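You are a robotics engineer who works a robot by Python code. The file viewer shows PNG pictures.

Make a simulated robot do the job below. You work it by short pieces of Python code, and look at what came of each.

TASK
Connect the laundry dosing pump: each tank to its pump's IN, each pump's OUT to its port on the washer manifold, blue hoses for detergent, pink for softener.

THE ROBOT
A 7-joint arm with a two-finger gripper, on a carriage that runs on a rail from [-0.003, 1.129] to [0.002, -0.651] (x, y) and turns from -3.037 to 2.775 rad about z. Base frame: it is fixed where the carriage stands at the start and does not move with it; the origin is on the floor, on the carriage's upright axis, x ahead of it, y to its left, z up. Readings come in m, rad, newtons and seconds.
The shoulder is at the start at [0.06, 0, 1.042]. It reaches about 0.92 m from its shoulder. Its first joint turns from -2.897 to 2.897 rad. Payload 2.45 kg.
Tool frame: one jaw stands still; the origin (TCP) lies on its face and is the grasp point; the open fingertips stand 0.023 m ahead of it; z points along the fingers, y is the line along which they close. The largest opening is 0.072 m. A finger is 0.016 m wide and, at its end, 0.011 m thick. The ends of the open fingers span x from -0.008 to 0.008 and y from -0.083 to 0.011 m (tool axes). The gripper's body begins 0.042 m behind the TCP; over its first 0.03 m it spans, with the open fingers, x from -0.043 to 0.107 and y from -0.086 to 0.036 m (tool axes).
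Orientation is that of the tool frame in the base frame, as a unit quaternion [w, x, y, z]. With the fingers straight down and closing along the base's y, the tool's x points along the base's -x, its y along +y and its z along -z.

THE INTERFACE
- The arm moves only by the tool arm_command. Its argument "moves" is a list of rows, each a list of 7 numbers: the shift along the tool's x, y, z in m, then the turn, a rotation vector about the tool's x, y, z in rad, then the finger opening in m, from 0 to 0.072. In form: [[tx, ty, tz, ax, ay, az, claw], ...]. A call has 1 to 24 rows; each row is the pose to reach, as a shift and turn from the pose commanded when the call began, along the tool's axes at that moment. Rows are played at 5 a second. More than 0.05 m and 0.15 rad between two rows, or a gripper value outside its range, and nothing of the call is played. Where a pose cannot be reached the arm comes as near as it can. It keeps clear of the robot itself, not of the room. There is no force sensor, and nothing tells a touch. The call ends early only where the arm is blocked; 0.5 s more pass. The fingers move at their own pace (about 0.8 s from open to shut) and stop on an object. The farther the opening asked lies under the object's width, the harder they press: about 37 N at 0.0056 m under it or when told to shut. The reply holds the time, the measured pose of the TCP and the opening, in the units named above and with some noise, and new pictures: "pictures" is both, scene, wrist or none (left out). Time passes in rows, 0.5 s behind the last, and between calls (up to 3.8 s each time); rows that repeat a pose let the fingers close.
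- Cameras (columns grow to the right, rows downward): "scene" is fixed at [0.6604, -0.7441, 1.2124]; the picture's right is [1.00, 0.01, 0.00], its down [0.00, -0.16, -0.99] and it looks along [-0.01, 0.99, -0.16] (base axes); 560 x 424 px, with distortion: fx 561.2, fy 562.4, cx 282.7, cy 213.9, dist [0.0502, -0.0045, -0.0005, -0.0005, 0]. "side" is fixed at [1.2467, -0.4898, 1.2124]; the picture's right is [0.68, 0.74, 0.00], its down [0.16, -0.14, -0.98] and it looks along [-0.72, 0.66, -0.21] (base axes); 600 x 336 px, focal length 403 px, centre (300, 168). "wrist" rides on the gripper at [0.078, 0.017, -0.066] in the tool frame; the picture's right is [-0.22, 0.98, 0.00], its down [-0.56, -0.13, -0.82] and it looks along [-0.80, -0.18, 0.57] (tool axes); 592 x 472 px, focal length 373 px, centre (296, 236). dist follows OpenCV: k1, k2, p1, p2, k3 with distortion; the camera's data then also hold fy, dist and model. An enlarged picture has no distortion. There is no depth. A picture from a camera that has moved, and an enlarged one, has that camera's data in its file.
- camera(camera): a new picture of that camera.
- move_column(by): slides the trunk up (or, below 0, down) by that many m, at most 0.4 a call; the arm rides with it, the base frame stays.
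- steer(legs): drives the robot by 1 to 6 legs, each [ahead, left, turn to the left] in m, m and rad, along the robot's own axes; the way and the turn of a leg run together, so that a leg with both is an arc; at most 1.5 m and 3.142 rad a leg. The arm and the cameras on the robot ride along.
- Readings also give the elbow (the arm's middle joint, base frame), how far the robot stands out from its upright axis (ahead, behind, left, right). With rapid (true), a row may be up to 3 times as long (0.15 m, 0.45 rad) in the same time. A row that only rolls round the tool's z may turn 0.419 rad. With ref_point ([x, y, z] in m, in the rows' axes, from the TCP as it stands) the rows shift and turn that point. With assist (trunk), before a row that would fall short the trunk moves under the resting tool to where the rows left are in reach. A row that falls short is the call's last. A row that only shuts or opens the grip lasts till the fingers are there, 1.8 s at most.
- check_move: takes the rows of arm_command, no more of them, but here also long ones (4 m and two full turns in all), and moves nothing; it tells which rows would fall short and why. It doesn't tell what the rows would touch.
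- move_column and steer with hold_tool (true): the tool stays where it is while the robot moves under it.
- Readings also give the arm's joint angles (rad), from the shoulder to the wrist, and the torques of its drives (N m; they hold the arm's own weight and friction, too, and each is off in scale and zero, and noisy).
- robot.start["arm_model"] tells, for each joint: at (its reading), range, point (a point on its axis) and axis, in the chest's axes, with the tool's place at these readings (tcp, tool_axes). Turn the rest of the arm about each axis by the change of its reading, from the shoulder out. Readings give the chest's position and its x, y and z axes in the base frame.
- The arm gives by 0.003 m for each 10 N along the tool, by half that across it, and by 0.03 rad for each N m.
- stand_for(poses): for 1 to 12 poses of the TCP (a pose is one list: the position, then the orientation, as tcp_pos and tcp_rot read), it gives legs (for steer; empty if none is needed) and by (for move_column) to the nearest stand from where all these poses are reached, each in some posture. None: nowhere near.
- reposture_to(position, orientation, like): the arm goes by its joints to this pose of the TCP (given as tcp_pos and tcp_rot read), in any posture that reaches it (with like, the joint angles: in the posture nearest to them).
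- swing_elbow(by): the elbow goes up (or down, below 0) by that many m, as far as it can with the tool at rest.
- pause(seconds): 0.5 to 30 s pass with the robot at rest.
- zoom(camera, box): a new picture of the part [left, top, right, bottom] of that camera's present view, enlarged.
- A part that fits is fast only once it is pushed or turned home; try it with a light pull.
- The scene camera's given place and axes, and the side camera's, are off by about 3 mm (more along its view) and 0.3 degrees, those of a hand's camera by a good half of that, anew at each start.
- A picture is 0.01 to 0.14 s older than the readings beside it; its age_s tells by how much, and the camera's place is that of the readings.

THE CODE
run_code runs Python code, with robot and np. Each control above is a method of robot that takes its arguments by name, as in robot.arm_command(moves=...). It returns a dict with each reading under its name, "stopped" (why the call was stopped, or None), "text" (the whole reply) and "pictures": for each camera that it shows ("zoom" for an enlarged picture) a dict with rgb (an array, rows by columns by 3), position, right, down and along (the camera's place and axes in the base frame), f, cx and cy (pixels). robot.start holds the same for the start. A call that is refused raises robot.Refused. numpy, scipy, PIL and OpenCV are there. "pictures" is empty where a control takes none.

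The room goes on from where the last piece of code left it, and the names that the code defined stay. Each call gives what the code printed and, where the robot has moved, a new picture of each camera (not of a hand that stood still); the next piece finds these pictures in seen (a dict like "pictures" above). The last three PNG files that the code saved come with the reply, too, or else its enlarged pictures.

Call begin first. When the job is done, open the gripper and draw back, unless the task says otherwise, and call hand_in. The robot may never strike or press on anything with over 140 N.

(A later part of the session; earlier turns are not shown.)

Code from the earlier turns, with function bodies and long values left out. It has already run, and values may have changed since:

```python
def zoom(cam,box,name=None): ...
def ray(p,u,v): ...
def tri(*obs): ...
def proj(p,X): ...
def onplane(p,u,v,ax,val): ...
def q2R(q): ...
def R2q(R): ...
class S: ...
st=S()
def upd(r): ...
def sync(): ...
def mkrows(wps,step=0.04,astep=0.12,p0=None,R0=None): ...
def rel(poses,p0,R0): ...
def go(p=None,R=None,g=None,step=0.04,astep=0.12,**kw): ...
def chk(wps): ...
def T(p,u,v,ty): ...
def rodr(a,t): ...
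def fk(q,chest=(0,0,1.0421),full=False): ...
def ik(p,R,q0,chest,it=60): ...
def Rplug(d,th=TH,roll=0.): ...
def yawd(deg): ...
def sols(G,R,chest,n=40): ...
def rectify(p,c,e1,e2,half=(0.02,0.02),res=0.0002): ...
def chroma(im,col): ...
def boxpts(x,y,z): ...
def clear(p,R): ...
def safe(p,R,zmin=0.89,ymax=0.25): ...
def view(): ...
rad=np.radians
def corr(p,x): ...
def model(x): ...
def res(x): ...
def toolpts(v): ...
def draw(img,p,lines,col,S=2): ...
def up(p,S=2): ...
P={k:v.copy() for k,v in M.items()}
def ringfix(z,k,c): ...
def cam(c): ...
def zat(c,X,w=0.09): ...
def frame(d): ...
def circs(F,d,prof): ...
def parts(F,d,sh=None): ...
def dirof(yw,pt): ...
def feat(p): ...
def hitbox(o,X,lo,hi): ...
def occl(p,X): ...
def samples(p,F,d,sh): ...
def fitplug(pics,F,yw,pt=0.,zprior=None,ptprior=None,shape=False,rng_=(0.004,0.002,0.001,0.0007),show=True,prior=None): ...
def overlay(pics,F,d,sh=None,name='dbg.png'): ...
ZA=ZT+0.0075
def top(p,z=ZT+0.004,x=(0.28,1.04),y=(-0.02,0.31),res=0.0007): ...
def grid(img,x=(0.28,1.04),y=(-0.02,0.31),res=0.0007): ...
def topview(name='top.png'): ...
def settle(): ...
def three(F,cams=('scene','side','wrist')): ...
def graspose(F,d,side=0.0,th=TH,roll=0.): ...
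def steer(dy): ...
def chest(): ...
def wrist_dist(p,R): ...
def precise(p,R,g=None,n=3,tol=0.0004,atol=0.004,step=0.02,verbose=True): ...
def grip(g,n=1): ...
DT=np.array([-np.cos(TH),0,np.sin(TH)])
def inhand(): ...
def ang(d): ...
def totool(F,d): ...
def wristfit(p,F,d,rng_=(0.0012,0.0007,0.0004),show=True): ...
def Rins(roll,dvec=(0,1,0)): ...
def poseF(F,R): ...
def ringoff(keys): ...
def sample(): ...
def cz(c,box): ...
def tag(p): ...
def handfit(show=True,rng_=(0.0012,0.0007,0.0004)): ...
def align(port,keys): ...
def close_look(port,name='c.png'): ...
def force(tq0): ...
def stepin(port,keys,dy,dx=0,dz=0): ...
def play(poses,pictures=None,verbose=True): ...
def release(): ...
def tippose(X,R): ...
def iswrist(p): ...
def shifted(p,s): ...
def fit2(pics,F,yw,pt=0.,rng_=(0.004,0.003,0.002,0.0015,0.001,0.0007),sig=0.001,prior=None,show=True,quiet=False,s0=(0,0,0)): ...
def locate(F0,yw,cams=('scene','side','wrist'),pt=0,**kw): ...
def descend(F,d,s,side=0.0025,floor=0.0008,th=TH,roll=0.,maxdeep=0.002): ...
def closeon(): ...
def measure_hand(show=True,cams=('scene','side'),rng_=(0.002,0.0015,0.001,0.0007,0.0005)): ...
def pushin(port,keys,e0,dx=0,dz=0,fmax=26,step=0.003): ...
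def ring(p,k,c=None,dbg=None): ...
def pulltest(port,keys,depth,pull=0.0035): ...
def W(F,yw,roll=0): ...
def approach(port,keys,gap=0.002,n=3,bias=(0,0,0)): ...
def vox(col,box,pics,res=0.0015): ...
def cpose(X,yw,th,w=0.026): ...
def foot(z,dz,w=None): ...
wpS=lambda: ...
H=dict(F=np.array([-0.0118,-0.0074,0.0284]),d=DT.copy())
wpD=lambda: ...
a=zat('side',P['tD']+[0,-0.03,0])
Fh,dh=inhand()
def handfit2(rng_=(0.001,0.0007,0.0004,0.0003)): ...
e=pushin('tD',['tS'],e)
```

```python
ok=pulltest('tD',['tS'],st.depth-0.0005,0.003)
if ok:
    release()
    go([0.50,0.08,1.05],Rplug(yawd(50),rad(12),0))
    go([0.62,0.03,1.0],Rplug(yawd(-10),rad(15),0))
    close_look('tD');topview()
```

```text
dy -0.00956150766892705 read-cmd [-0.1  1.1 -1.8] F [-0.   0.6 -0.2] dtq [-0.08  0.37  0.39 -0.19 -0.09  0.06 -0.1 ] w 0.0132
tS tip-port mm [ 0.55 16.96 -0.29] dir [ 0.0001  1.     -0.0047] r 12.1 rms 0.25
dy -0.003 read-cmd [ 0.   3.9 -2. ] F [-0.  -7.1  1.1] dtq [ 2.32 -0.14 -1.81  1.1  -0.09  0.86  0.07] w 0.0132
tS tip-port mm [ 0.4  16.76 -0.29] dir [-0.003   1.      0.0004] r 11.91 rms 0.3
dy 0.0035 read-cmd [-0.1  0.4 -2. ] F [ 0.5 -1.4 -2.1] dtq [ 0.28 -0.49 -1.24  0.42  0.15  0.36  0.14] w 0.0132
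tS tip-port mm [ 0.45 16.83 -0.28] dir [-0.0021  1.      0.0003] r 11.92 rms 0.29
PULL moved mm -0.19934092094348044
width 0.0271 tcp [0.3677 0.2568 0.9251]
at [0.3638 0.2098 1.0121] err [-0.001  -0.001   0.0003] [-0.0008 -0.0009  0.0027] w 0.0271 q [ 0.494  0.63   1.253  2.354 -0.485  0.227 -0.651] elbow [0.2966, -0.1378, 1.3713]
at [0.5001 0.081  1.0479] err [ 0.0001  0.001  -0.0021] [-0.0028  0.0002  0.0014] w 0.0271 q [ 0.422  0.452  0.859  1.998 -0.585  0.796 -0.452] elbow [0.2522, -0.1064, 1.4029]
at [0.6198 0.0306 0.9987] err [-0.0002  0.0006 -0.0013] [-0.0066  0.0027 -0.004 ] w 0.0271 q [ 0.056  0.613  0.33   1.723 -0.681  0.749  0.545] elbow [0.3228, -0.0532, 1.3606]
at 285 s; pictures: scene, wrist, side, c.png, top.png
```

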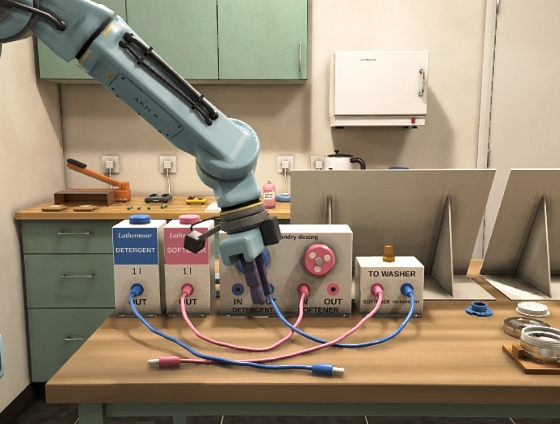

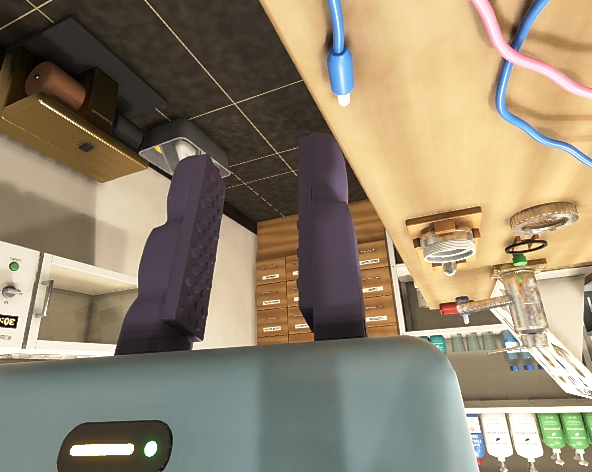

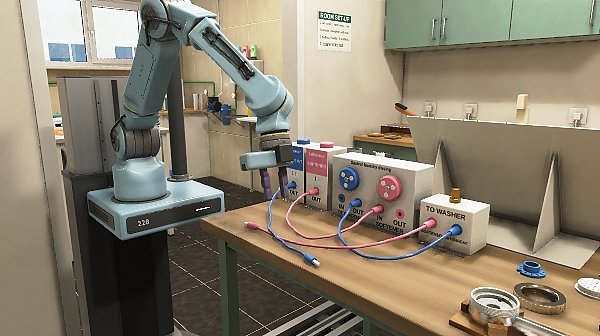

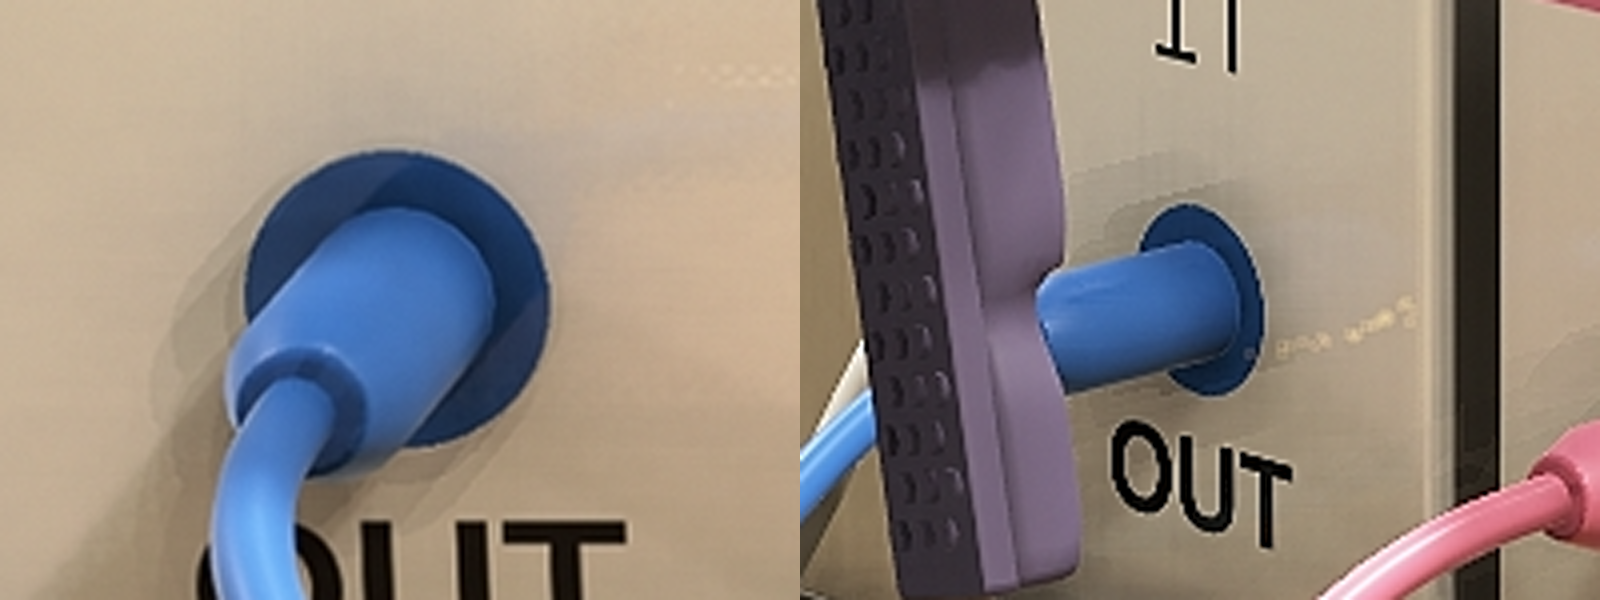

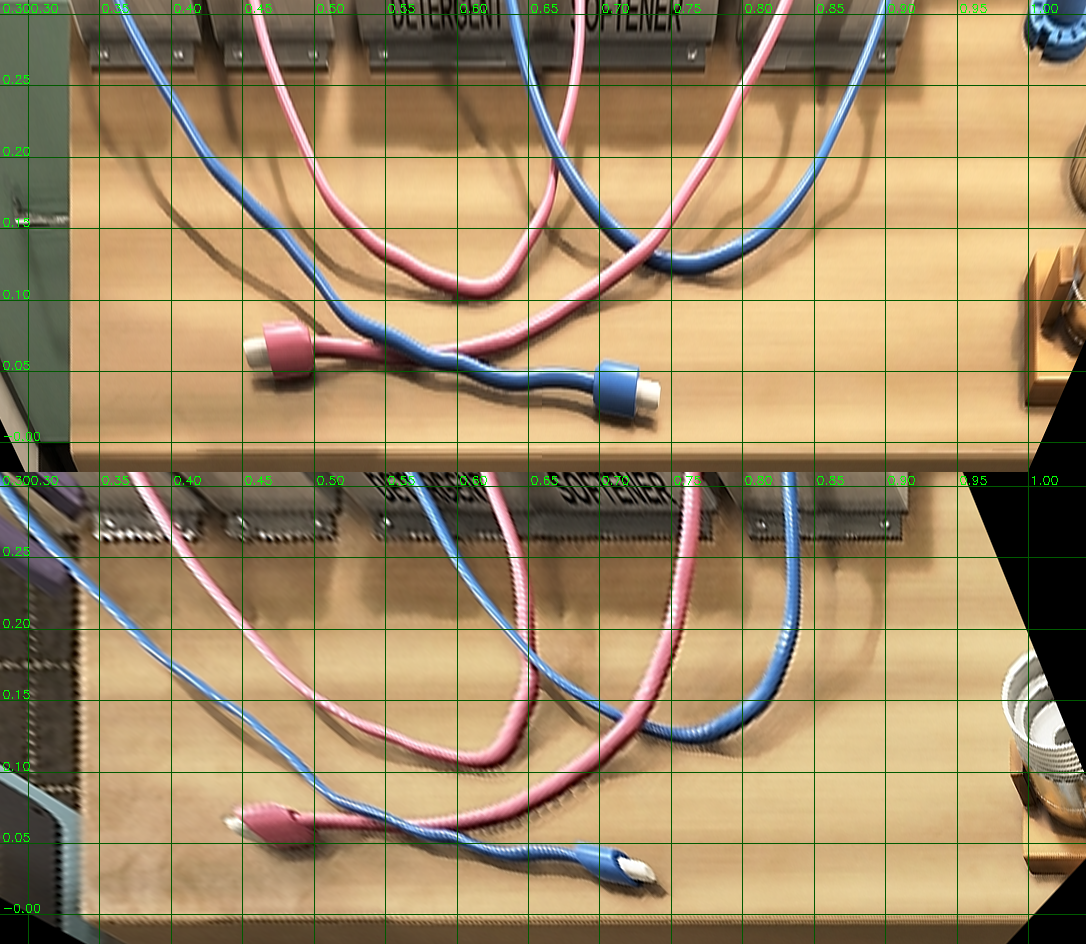

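```python
F,d,s,_=locate([0.726,0.026,ZA],-12)
d0=yawd(np.degrees(ang(d)[0]))
pg,Rg=graspose(F,d0,0.003);print(pg,clear(pg,Rg))
H=dict(F=np.array([-0.012,-0.0074,0.0286]),d=DT.copy())
wpI=lambda:[W([0.70,0.07,0.935],2),W([0.655,0.14,0.955],35),W([0.595,0.20,0.945],70,5),W(P['Din']+[0,-0.052,0.006],90,10),W(P['Din']+[0,-0.032,0],90,10)]
for p_,R_,_ in wpI(): print(clear(p_,R_),wrist_dist(p_,R_))
r=chk([(pg+[0,0,0.06],Rg,0.028),(pg,Rg,0.028)]+wpI()+[W(P['Din']+[0,0.012,0],90,10)])
if 'every row' in r['text']:
    go(pg+[0,0,0.07],Rg,0.028);go(pg+[0,0,0.03],step=0.015)
    F,d,s,_=locate(F,np.degrees(ang(d)[0]))
```

```text
F [0.7249 0.0267 0.8679] yaw -11.5 pitch 0.7 wrist shift [-1.  -2.4 -1.5] n [115, 94, 93] cost 0.38
[0.7017 0.0422 0.8848] {'cam': (0.8783, 0.1028), 'black': (0.9496, 0.0662), 'blue': (0.9066, 0.0837), 'fing': (0.8614, 0.0516), 'wrist': (0.9491, 0.1187)}
{'cam': (0.945, 0.1089), 'black': (1.0163, 0.0987), 'blue': (0.9733, 0.1062), 'fing': (0.9281, 0.0882), 'wrist': (1.0158, 0.1205)} 0.5276387821431664
{'cam': (0.965, 0.1025), 'black': (1.0363, 0.1531), 'blue': (0.9933, 0.1521), 'fing': (0.9481, 0.1514), 'wrist': (1.0358, 0.1528)} 0.5050206752430261
{'cam': (0.9512, 0.0961), 'black': (1.0235, 0.1945), 'blue': (0.9799, 0.1843), 'fing': (0.9365, 0.2002), 'wrist': (1.021, 0.1725)} 0.49364482156664363
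{'cam': (0.9184, 0.1061), 'black': (0.9911, 0.2143), 'blue': (0.9474, 0.2011), 'fing': (0.9061, 0.2269), 'wrist': (0.9866, 0.181)} 0.4967464842775272
{'cam': (0.9124, 0.1261), 'black': (0.9851, 0.2343), 'blue': (0.9414, 0.2211), 'fing': (0.9001, 0.2469), 'wrist': (0.9806, 0.201)} 0.5029673137524674
every row is in reach
at [0.7016 0.0433 0.9524] err [-0.0001  0.0011 -0.0024] [-0.0025  0.0007  0.0023] w 0.0271 q [-0.265  0.761 -0.091  1.651 -0.876  0.276  1.087] elbow [0.3579, 0.0281, 1.3165]
at [0.7015 0.043  0.9133] err [-0.0002  0.0008 -0.0015] [-0.0021 -0.0013  0.0004] w 0.0271 q [-0.335  0.836 -0.197  1.66  -0.866  0.164  1.192] elbow [0.3708, 0.0471, 1.2928]
F [0.7249 0.0267 0.8678] yaw -11.6 pitch 0.7 wrist shift [ 0.4 -2.1 -0.6] n [114, 94, 80] cost 0.41
at 287 s; pictures: scene, wrist, side, dbg.png
```

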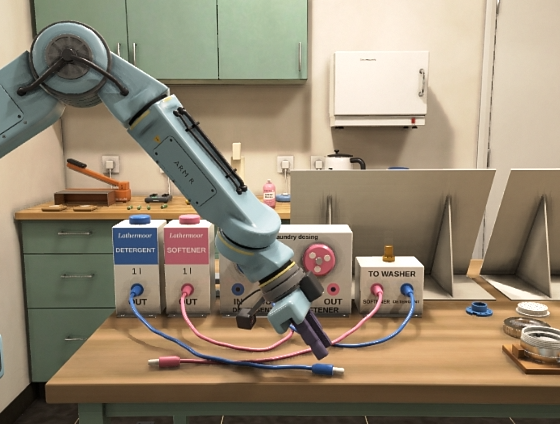

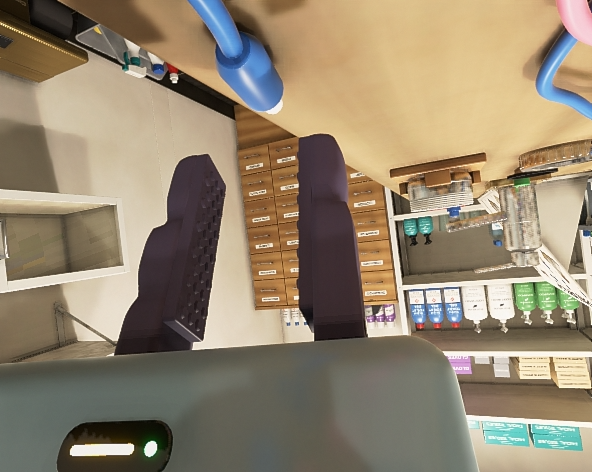

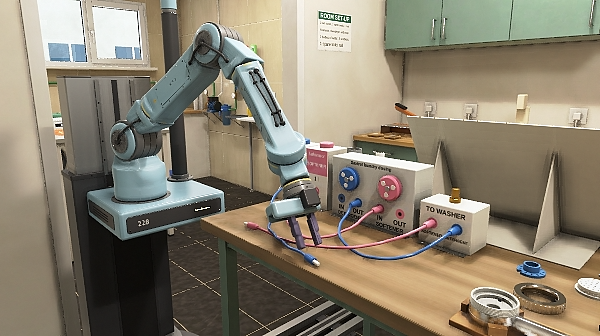

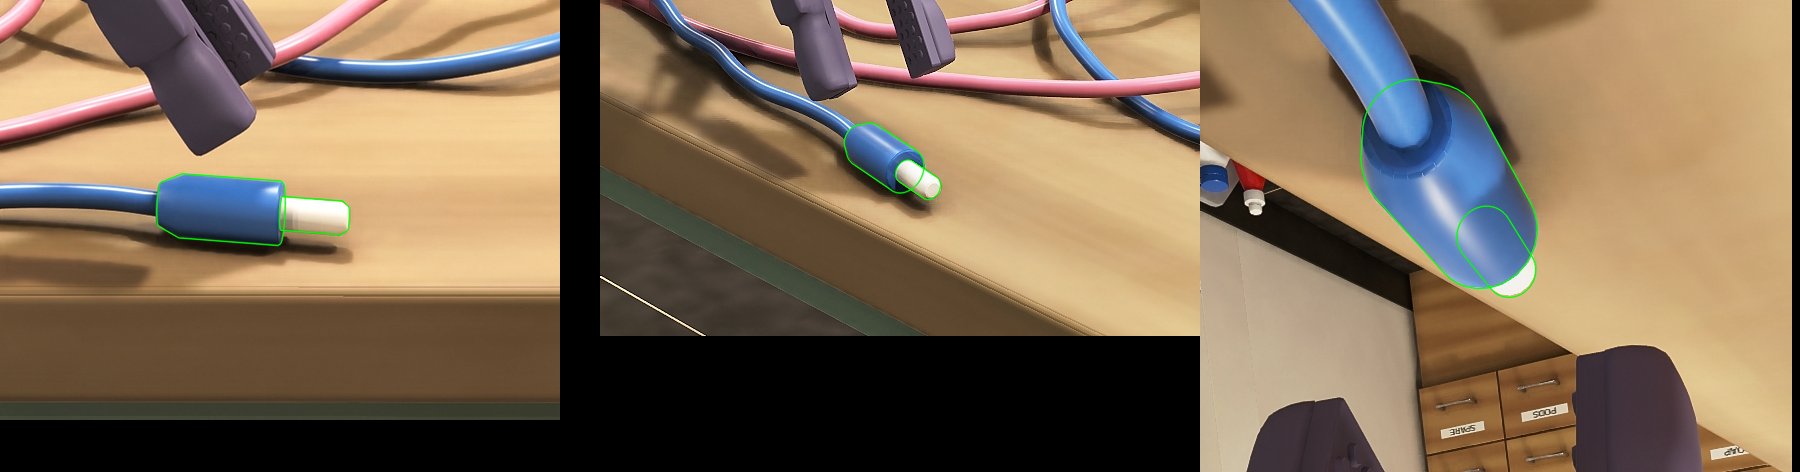

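```python
d0=yawd(np.degrees(ang(d)[0]))
Rg=descend(F,d0,s,floor=0.0006)
closeon()
go(st.p+[-0.012,0.015,0.045],step=0.012)
Ft,dt=measure_hand()
```

```text
move [ -1.3774  -3.2711 -30.7889] rot [-0.001  -0.0038 -0.0027] dz -0.0007613184854765587
at [0.7013 0.0396 0.8835] err [ 0.001   0.0007 -0.0005] [-0.0027 -0.0012  0.0023] w 0.0271 q [-0.386  0.899 -0.283  1.669 -0.834  0.066  1.255] elbow [0.3763, 0.069, 1.2734]
width 0.0193 tcp [0.7004 0.0379 0.8828]
width 0.0134 tcp [0.7002 0.0378 0.8829]
at [0.6883 0.0512 0.9284] err [ 0.0003 -0.0012 -0.0006] [ 0.0005 -0.0015  0.0054] w 0.0134 q [-0.38   0.792 -0.225  1.71  -0.841  0.162  1.189] elbow [0.3556, 0.0588, 1.307]
F [0.7125 0.0417 0.9117] yaw -11.5 pitch 0.5 wrist shift [-0.5 -0.3 -0.5] n [65, 51, 22] cost 0.64
  tool F [-12.2572  -7.9879  28.2447] tip [-25.4761  -8.0369  37.2591] tilt 34.3 lat -0.2
at 293 s; pictures: scene, wrist, side, dbg.png
```

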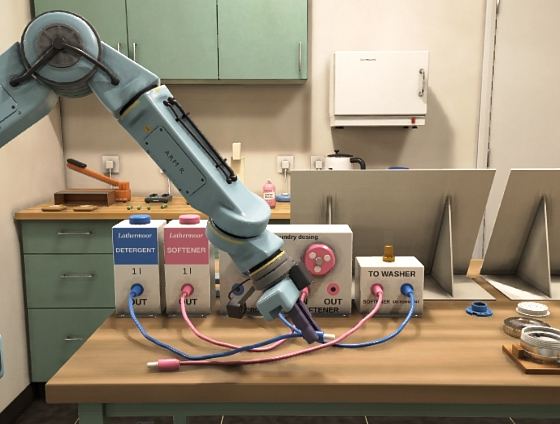

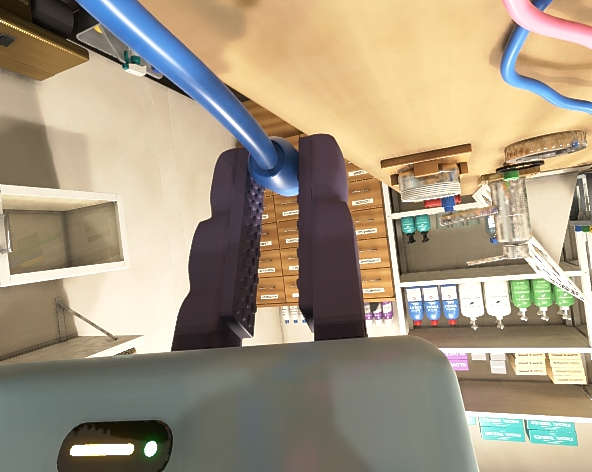

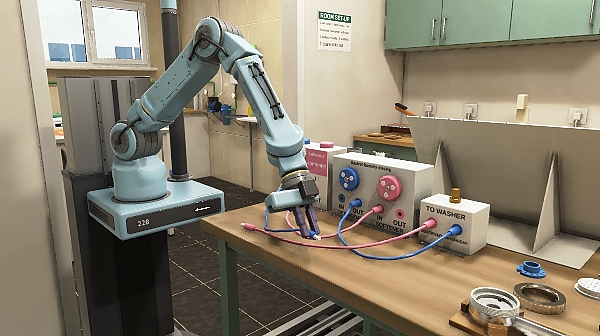

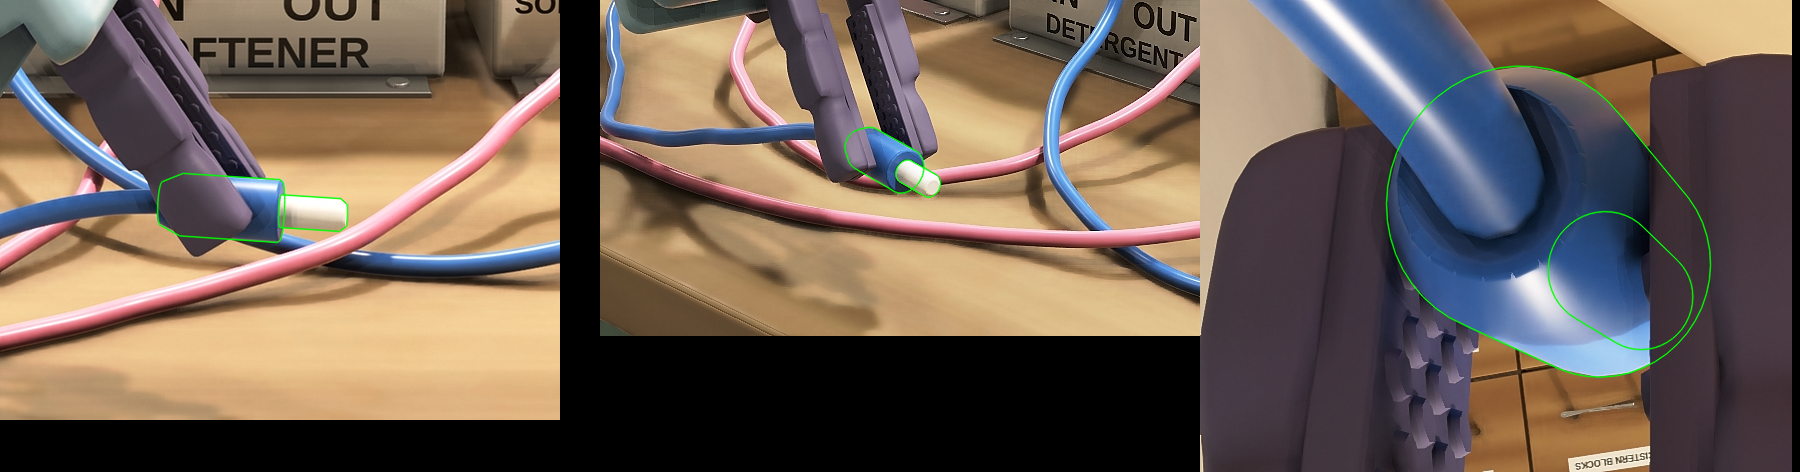

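```python
H['F'],H['d']=Ft,dt
wp=[W([0.705,0.08,0.96],-2),W([0.67,0.16,0.985],25),W([0.61,0.215,0.975],62,5),W(P['Din']+[0.003,-0.05,0.035],86,10),W(P['Din']+[0,-0.036,0.006],90,10),W(P['Din']+[0,-0.032,0],90,10)]
for p_,R_,_ in wp: print(clear(p_,R_))
r=chk(wp)
if 'every row' in r['text']:
    play(mkrows(wp,0.012,0.07))
    H['F']=handfit2()
    e=align('Din',['tS','Dout'])
```

```text
{'cam': (0.9712, 0.1293), 'black': (1.0411, 0.1113), 'blue': (0.9987, 0.121), 'fing': (0.9529, 0.0997), 'wrist': (1.042, 0.1395)}
{'cam': (0.9962, 0.1462), 'black': (1.0661, 0.1795), 'blue': (1.0237, 0.1811), 'fing': (0.9779, 0.1745), 'wrist': (1.067, 0.1865)}
{'cam': (0.9823, 0.1249), 'black': (1.0532, 0.2163), 'blue': (1.0103, 0.2075), 'fing': (0.9663, 0.2182), 'wrist': (1.052, 0.2003)}
{'cam': (0.9485, 0.1123), 'black': (1.0198, 0.2204), 'blue': (0.9766, 0.2074), 'fing': (0.9348, 0.2303), 'wrist': (1.0166, 0.19)}
{'cam': (0.9195, 0.1225), 'black': (0.9908, 0.2313), 'blue': (0.9476, 0.2179), 'fing': (0.9058, 0.243), 'wrist': (0.9876, 0.1986)}
{'cam': (0.9135, 0.1265), 'black': (0.9848, 0.2353), 'blue': (0.9416, 0.2219), 'fing': (0.8998, 0.247), 'wrist': (0.9816, 0.2026)}
every row is in reach
at [0.5556 0.2266 0.924 ] err [-0.0002 -0.0008 -0.0009] [ 0.0015  0.0015 -0.0058] w 0.0133 q [ 0.319  1.04   1.051  1.862 -1.131  0.419 -0.543] elbow [0.4123, -0.1308, 1.2406]
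F [0.5665 0.2528 0.91  ] yaw 89.4 pitch -0.1 n [18] cost 0.61 {}
  in-hand F [-12.0063  -7.8534  27.9817] change [ 0.2509  0.1346 -0.263 ]
tS tip-port mm [  1.09 -17.6   -0.22] dir [ 0.0099  1.     -0.0008] r 11.93 rms 0.31
Dout tip-port mm [  1.89 -16.53  -0.56] dir [ 0.0099  1.     -0.0008] r 12.0 rms 0.25
at 300 s; pictures: scene, wrist, side, dbg.png
```

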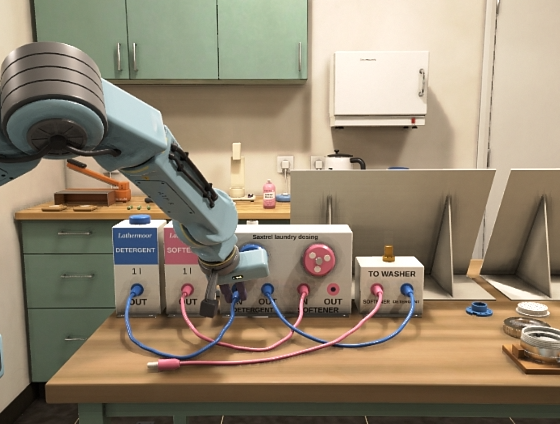

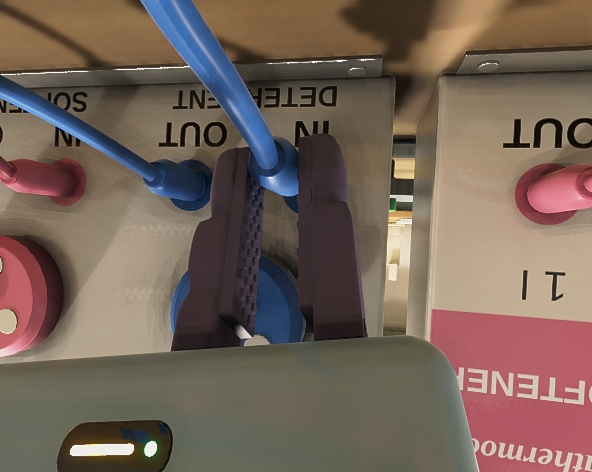

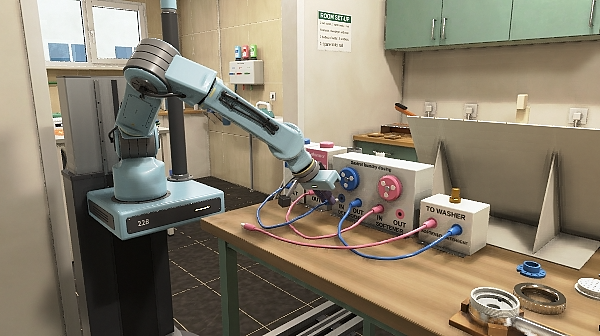

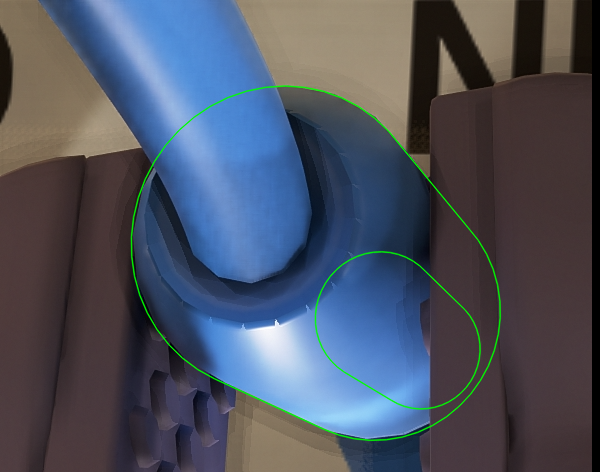

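```python
go(st.p,rodr(np.array([0,0,1.]),0.008)@st.R,verbose=False)
e=approach('Din',['tS','Dout'],bias=(-0.0001,0,-0.0001));close_look('Din')
tq0=np.array(st.r['joint torques']);print(st.pm-st.p)
```

```text
tS tip-port mm [  0.79 -16.14   0.05] dir [ 0.0004  1.     -0.0001] r 11.95 rms 0.28
Dout tip-port mm [  1.67 -15.29  -0.32] dir [ 0.0004  1.     -0.0001] r 12.01 rms 0.33
tS tip-port mm [-0.24 -4.77 -0.89] dir [0.0013 1.     0.0006] r 11.97 rms 0.35
Dout tip-port mm [ 0.69 -3.45 -1.24] dir [0.0013 1.     0.0006] r 12.07 rms 0.29
tS tip-port mm [-0.19 -3.79  0.14] dir [0.0009 1.     0.0006] r 11.95 rms 0.28
Dout tip-port mm [ 0.58 -2.86 -0.13] dir [0.0009 1.     0.0006] r 12.02 rms 0.24
approach result [ 0.1937 -3.3252  0.005 ]
[ 0.0011 -0.0001  0.0005]
at 302 s; pictures: scene, wrist, side, c.png
```

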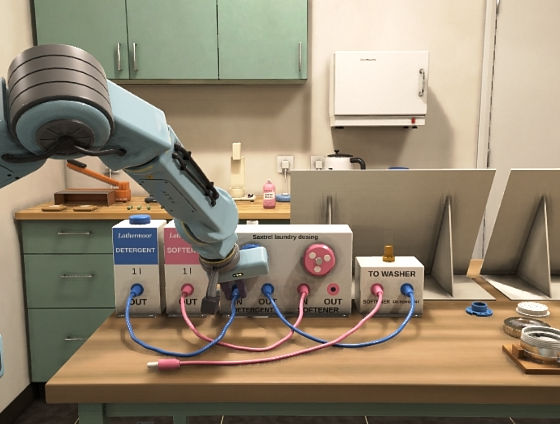

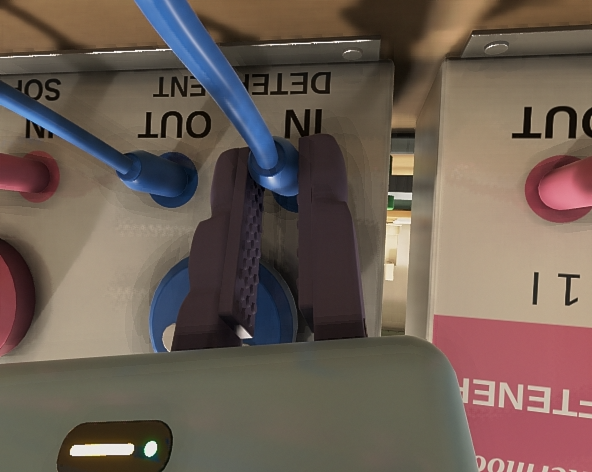

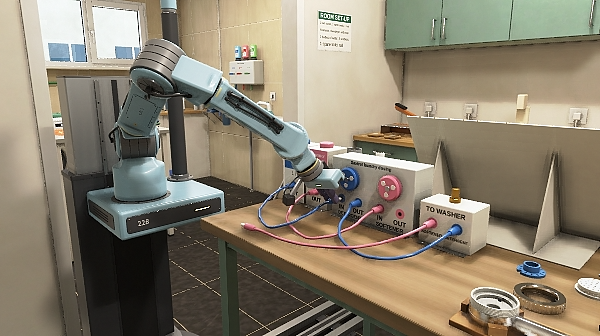

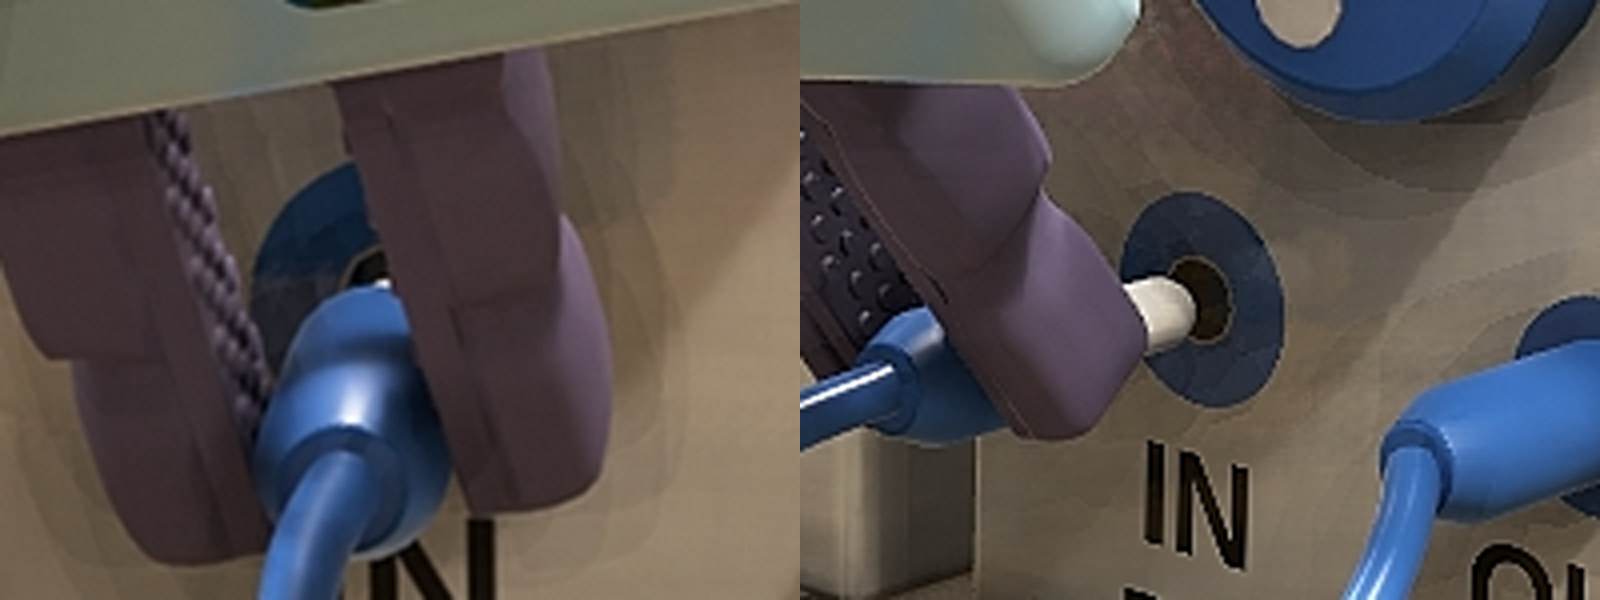

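```python
e=pushin('Din',['tS','Dout'],e,dx=-0.0002)
close_look('Din')
```

```text
dy 0.003 read-cmd [ 1.4 -0.4 -1. ] F [-0.3  0.8 -0.7] dtq [-0.4  -0.09 -0.28  0.42  0.05 -0.13  0.03] w 0.0133
tS tip-port mm [-0.38 -0.76  0.08] dir [ 0.0026  1.     -0.0005] r 11.99 rms 0.27
Dout tip-port mm [ 0.62  0.72 -0.23] dir [ 0.0026  1.     -0.0005] r 12.1 rms 0.26
dy 0.003 read-cmd [-0.4 -0.1 -0.3] F [ 0.   1.1 -1.2] dtq [-0.37 -0.1  -0.48  0.48 -0.03 -0.21  0.08] w 0.0133
tS tip-port mm [-0.28  2.74 -0.  ] dir [0.0012 1.     0.0008] r 11.98 rms 0.26
Dout tip-port mm [ 0.7   3.83 -0.19] dir [0.0012 1.     0.0008] r 12.06 rms 0.26
dy 0.003 read-cmd [ 0.8 -1.1 -1.1] F [-0.9  3.  -1.7] dtq [-1.54  0.53  0.32  1.1  -0.1  -0.32  0.04] w 0.0133
tS tip-port mm [-0.62  5.08  0.18] dir [ 0.0038  1.     -0.0003] r 11.87 rms 0.24
Dout tip-port mm [ 0.36  6.24 -0.01] dir [ 0.0038  1.     -0.0003] r 11.96 rms 0.29
dy 0.003 read-cmd [ 1.1 -2.6 -0.6] F [-0.2  3.  -1.8] dtq [-1.28  1.32  0.41  0.63  0.02 -0.28 -0.06] w 0.0133
tS tip-port mm [-0.62  7.54  0.21] dir [-0.0041  1.     -0.0009] r 11.83 rms 0.27
Dout tip-port mm [ 0.43  8.44 -0.09] dir [-0.0041  1.     -0.0009] r 11.89 rms 0.24
dy 0.003 read-cmd [ 0.7 -2.3 -0.2] F [-0.2  2.7 -0.9] dtq [-1.28 -0.34  0.16  0.6   0.04 -0.45  0.06] w 0.0133
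tS no ring None
Dout tip-port mm [ 0.48 11.65 -0.06] dir [-0.0024  1.     -0.0025] r 11.98 rms 0.27
dy 0.003 read-cmd [ 0.8 -2.8  0.7] F [ 0.1  6.7 -1.6] dtq [-3.39  0.54  1.75  0.4   0.12 -0.71  0.07] w 0.0133
tS no ring None
Dout tip-port mm [ 0.47 12.68 -0.13] dir [-0.0022  1.     -0.0035] r 11.99 rms 0.24
dy 0.003 read-cmd [-1.  -4.6 -0.1] F [ 1.6 11.4 -1.2] dtq [-5.4  -0.03  3.39 -0.47  0.21 -1.41  0.09] w 0.0133
tS no ring None
Dout tip-port mm [ 0.36 13.74  0.01] dir [-0.0009  1.     -0.0071] r 12.0 rms 0.27
dy 0.003 read-cmd [ 0.7 -4.6  0.5] F [ 0.1  8.9 -2. ] dtq [-4.27  1.43  2.52  0.52  0.15 -0.98 -0.08] w 0.0133
tS no ring None
Dout tip-port mm [ 0.45 17.92  0.03] dir [-0.001   1.     -0.0049] r 11.99 rms 0.31
dy 0.003 read-cmd [ 0.8 -7.5  0.5] F [ 1.9 14.5 -4.5] dtq [-6.89  0.85  3.03  0.15  0.21 -1.5   0.07] w 0.0133
tS no ring None
Dout tip-port mm [ 0.53 18.07 -0.  ] dir [-0.0004  1.     -0.0057] r 11.99 rms 0.28
SEATED
[[-0.0236  0.8406 -0.3015]
 [ 3.2861  1.1476 -0.6113]
 [ 5.6575  2.9943  0.0173]
 [ 7.9903  2.9983  0.6846]
 [11.6533  2.749   0.0216]
 [12.6787  6.7444  1.9962]
 [13.7363 11.3912  3.9386]
 [17.9184  8.8737  2.7564]
 [18.0697 14.4845  5.6051]]
at 307 s; pictures: scene, wrist, side, c.png
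```

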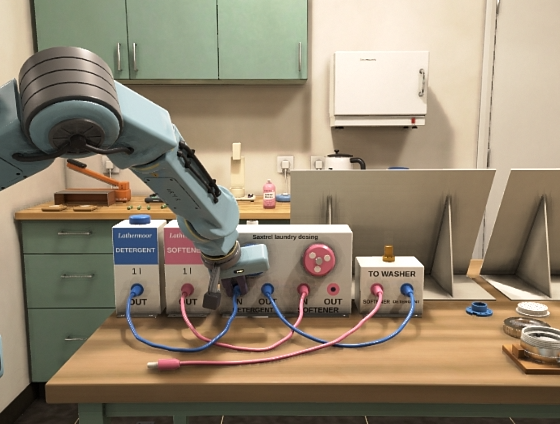

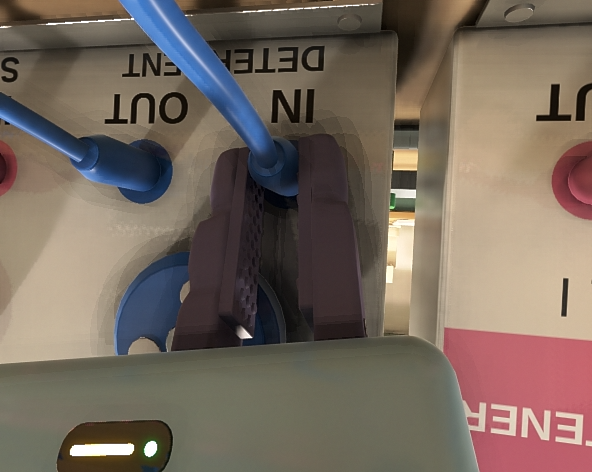

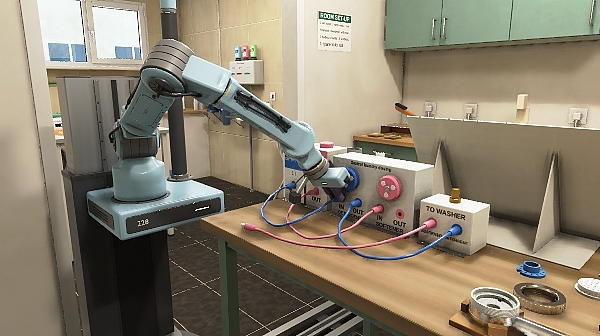

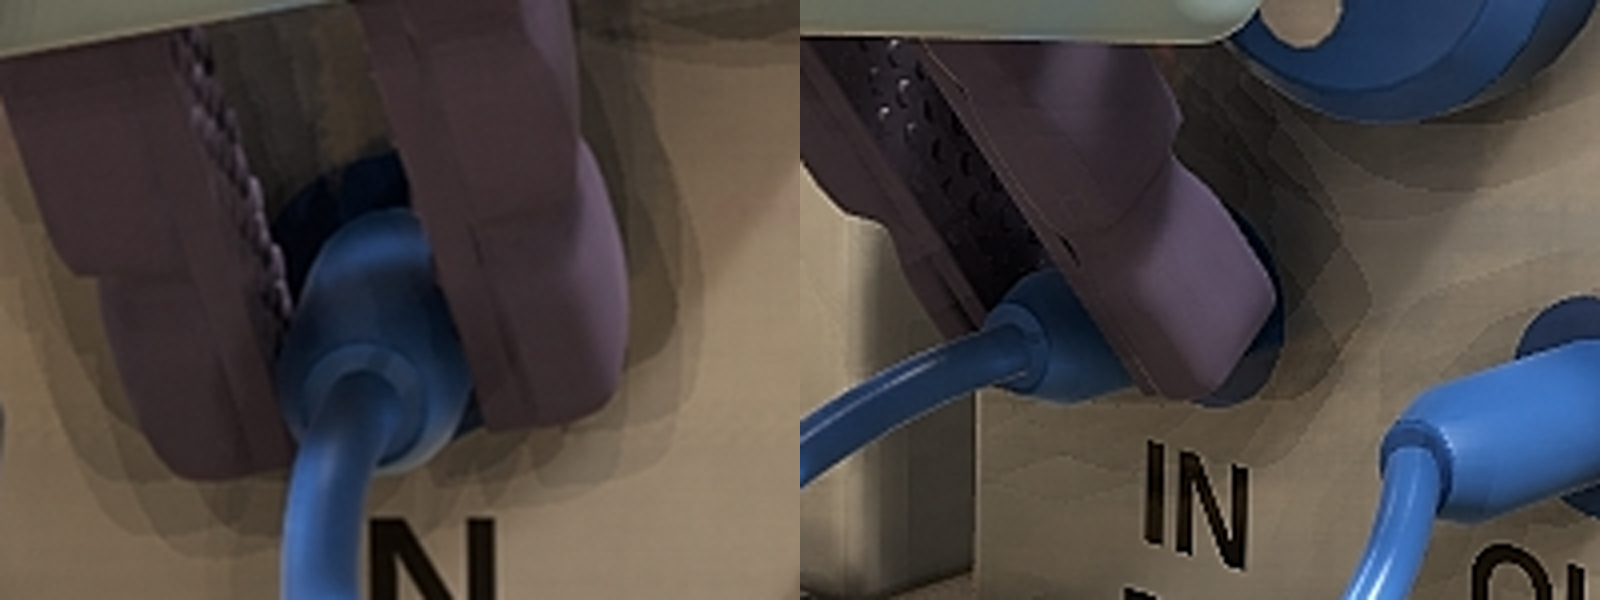

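```python
ok=pulltest('Din',['Dout'],st.depth-0.0007,0.003)
if ok:
    release()
    go([0.52,0.08,1.05],Rplug(yawd(130),rad(18),0))
    close_look('Din');topview()
    F,d,s,_=locate([0.467,0.047,ZA],183,('scene','side'))
```

```text
dy -0.006305135448854804 read-cmd [ 0.8 -1.3  0.4] F [-0.1  2.8 -1.7] dtq [-1.29  1.32  0.52  0.48  0.02 -0.19 -0.07] w 0.0133
Dout tip-port mm [ 0.38 17.83  0.04] dir [-0.0034  1.     -0.0022] r 11.95 rms 0.28
dy -0.003 read-cmd [0.9 1.7 0.3] F [-3.2 -4.5  1.9] dtq [ 1.71  0.26 -0.6   1.38  0.04  0.34 -0.07] w 0.0137
Dout tip-port mm [ 0.4  17.93 -0.03] dir [-0.0052  1.     -0.0007] r 12.09 rms 0.22
dy 0.0035 read-cmd [ 0.9 -1.8  0.3] F [ 0.8  2.6 -1.5] dtq [-1.3   0.05  0.19 -0.17  0.1  -0.14  0.11] w 0.013
Dout tip-port mm [ 0.46 18.03 -0.02] dir [-0.0046  1.     -0.0012] r 12.1 rms 0.21
PULL moved mm 0.10779789804798989
width 0.0272 tcp [0.5543 0.262  0.9248]
at [0.5471 0.2166 1.0099] err [0.0002 0.0018 0.0004] [0.0002 0.0027 0.0013] w 0.0272 q [ 0.431  0.955  1.243  1.861 -1.019  0.614 -0.698] elbow [0.3809, -0.1614, 1.2731]
at [0.5206 0.0817 1.0491] err [ 0.0006  0.0017 -0.0009] [-0.0035 -0.0025  0.0015] w 0.0272 q [ 0.609  0.925  1.36   1.74  -1.047  1.461 -1.813] elbow [0.3503, -0.2079, 1.2836]
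F [0.4711 0.0454 0.8677] yaw 186.7 pitch 0.3 wrist shift [0. 0. 0.] n [114, 87] cost 0.32
at 313 s; pictures: scene, wrist, side, c.png, top.png, dbg.png
```

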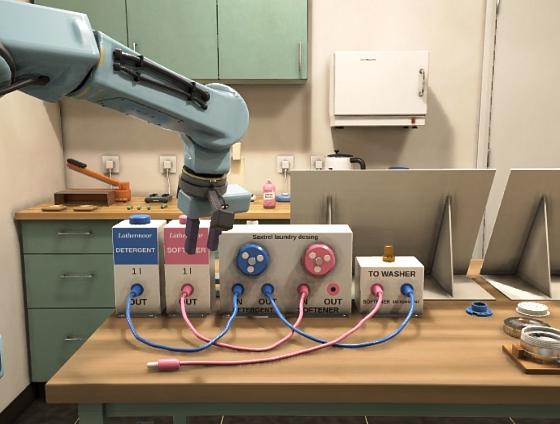

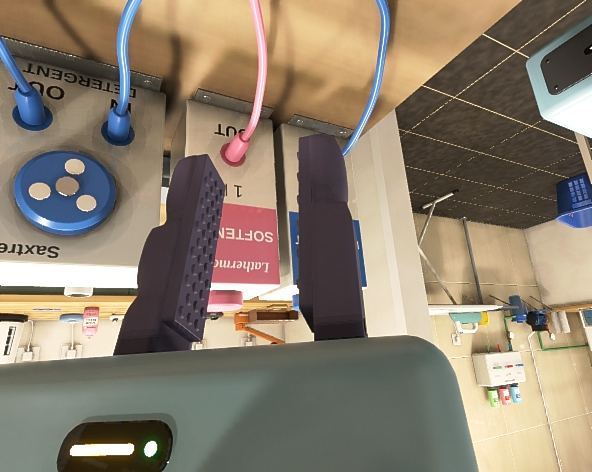

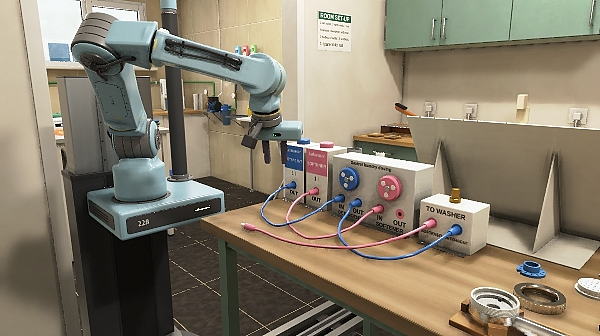

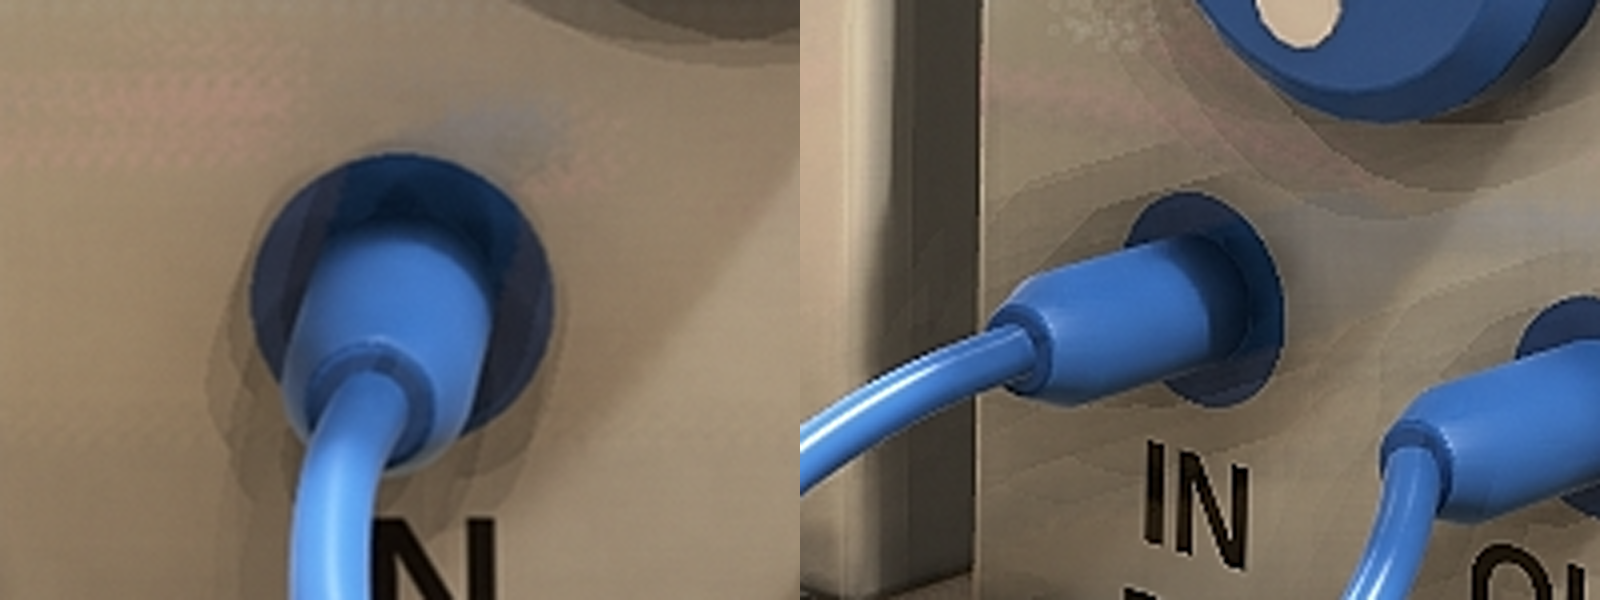

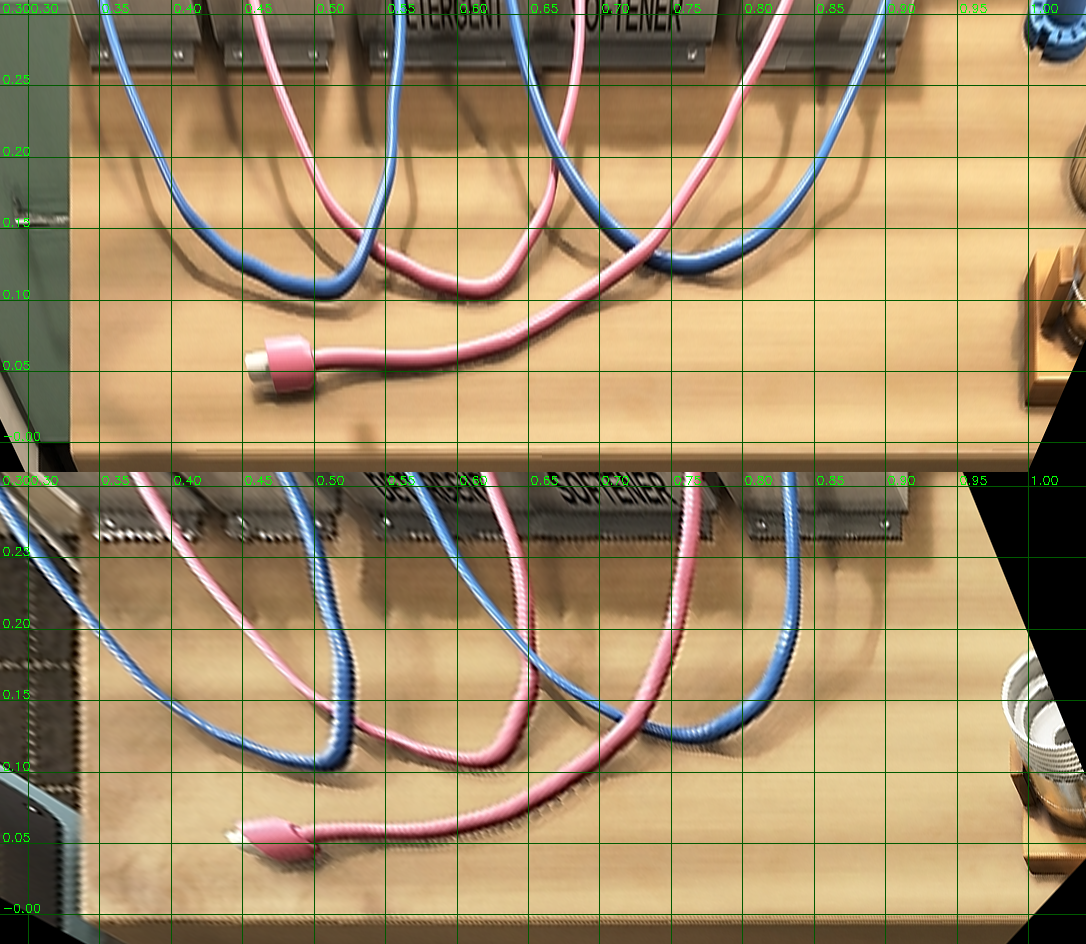

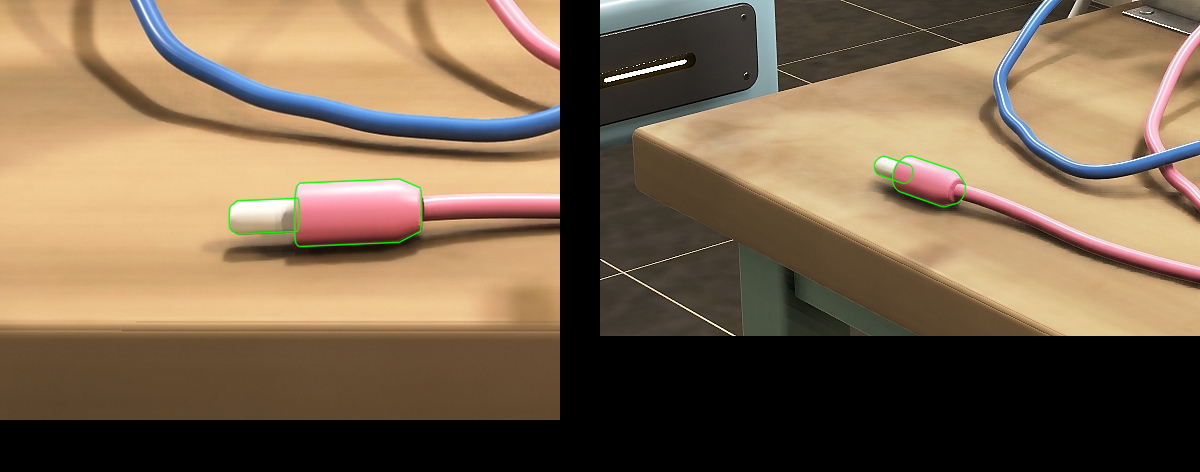

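```python
d0=yawd(np.degrees(ang(d)[0]))
pg,Rg=graspose(F,d0,0.003);print(pg,clear(pg,Rg))
H=dict(F=np.array([-0.012,-0.0074,0.0286]),d=DT.copy())
wpO=lambda:[W([0.52,0.085,0.945],175),W([0.60,0.14,0.965],145),W([0.69,0.195,0.96],112),W(P['Sout']+[-0.003,-0.05,0.025],92),W(P['Sout']+[0,-0.032,0],90)]
for p_,R_,_ in wpO(): print(clear(p_,R_),wrist_dist(p_,R_))
r=chk([(pg+[0,0,0.06],Rg,0.028),(pg,Rg,0.028)]+wpO()+[W(P['Sout']+[0,0.012,0],90)])
r=chk([(pg+[0,0,0.06],Rg,0.028),(pg,Rg,0.028)])
if 'every row' in r['text']:
    go(pg+[0,0,0.07],Rg,0.028);go(pg+[0,0,0.03],step=0.015)
    F,d,s,_=locate(F,np.degrees(ang(d)[0]))
```

```text
[0.498  0.038  0.8847] {'cam': (0.8781, 0.0528), 'black': (0.9495, 0.0573), 'blue': (0.9065, 0.1305), 'fing': (0.8612, 0.1196), 'wrist': (0.949, 0.1016)}
{'cam': (0.955, 0.0665), 'black': (1.0263, 0.0939), 'blue': (0.9833, 0.1605), 'fing': (0.9381, 0.1597), 'wrist': (1.0258, 0.1179)} 0.6033337980824758
{'cam': (0.975, 0.0609), 'black': (1.0463, 0.1377), 'blue': (1.0033, 0.1859), 'fing': (0.9581, 0.1982), 'wrist': (1.0458, 0.1407)} 0.6564185610527115
{'cam': (0.97, 0.0742), 'black': (1.0413, 0.1812), 'blue': (0.9983, 0.1945), 'fing': (0.9531, 0.2173), 'wrist': (1.0408, 0.1604)} 0.6867000293600058
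{'cam': (0.9451, 0.1077), 'black': (1.0164, 0.2165), 'blue': (0.9734, 0.2057), 'fing': (0.9282, 0.2314), 'wrist': (1.0159, 0.1841)} 0.6986510649164261
{'cam': (0.9201, 0.1259), 'black': (0.9914, 0.2341), 'blue': (0.9484, 0.2209), 'fing': (0.9032, 0.2468), 'wrist': (0.9909, 0.2008)} 0.7000243103446603
every row is in reach
every row is in reach
at [0.4955 0.0374 0.9535] err [-0.0025 -0.0006 -0.0012] [ 0.0017  0.0036 -0.0039] w 0.0278 q [ 0.475  1.117  1.164  1.658 -1.279  1.936 -2.983] elbow [0.4077, -0.1898, 1.2117]
at [0.4974 0.0391 0.9139] err [-0.0006  0.0011 -0.0008] [-0.0021  0.0034 -0.0027] w 0.0273 q [ 0.461  1.187  1.136  1.667 -1.311  1.869 -2.93 ] elbow [0.4186, -0.1906, 1.19]
F [0.4711 0.0453 0.8677] yaw -173.6 pitch 0.3 wrist shift [-1.4 -0.4 -0.6] n [114, 86, 76] cost 0.38
at 317 s; pictures: scene, wrist, side, dbg.png
```

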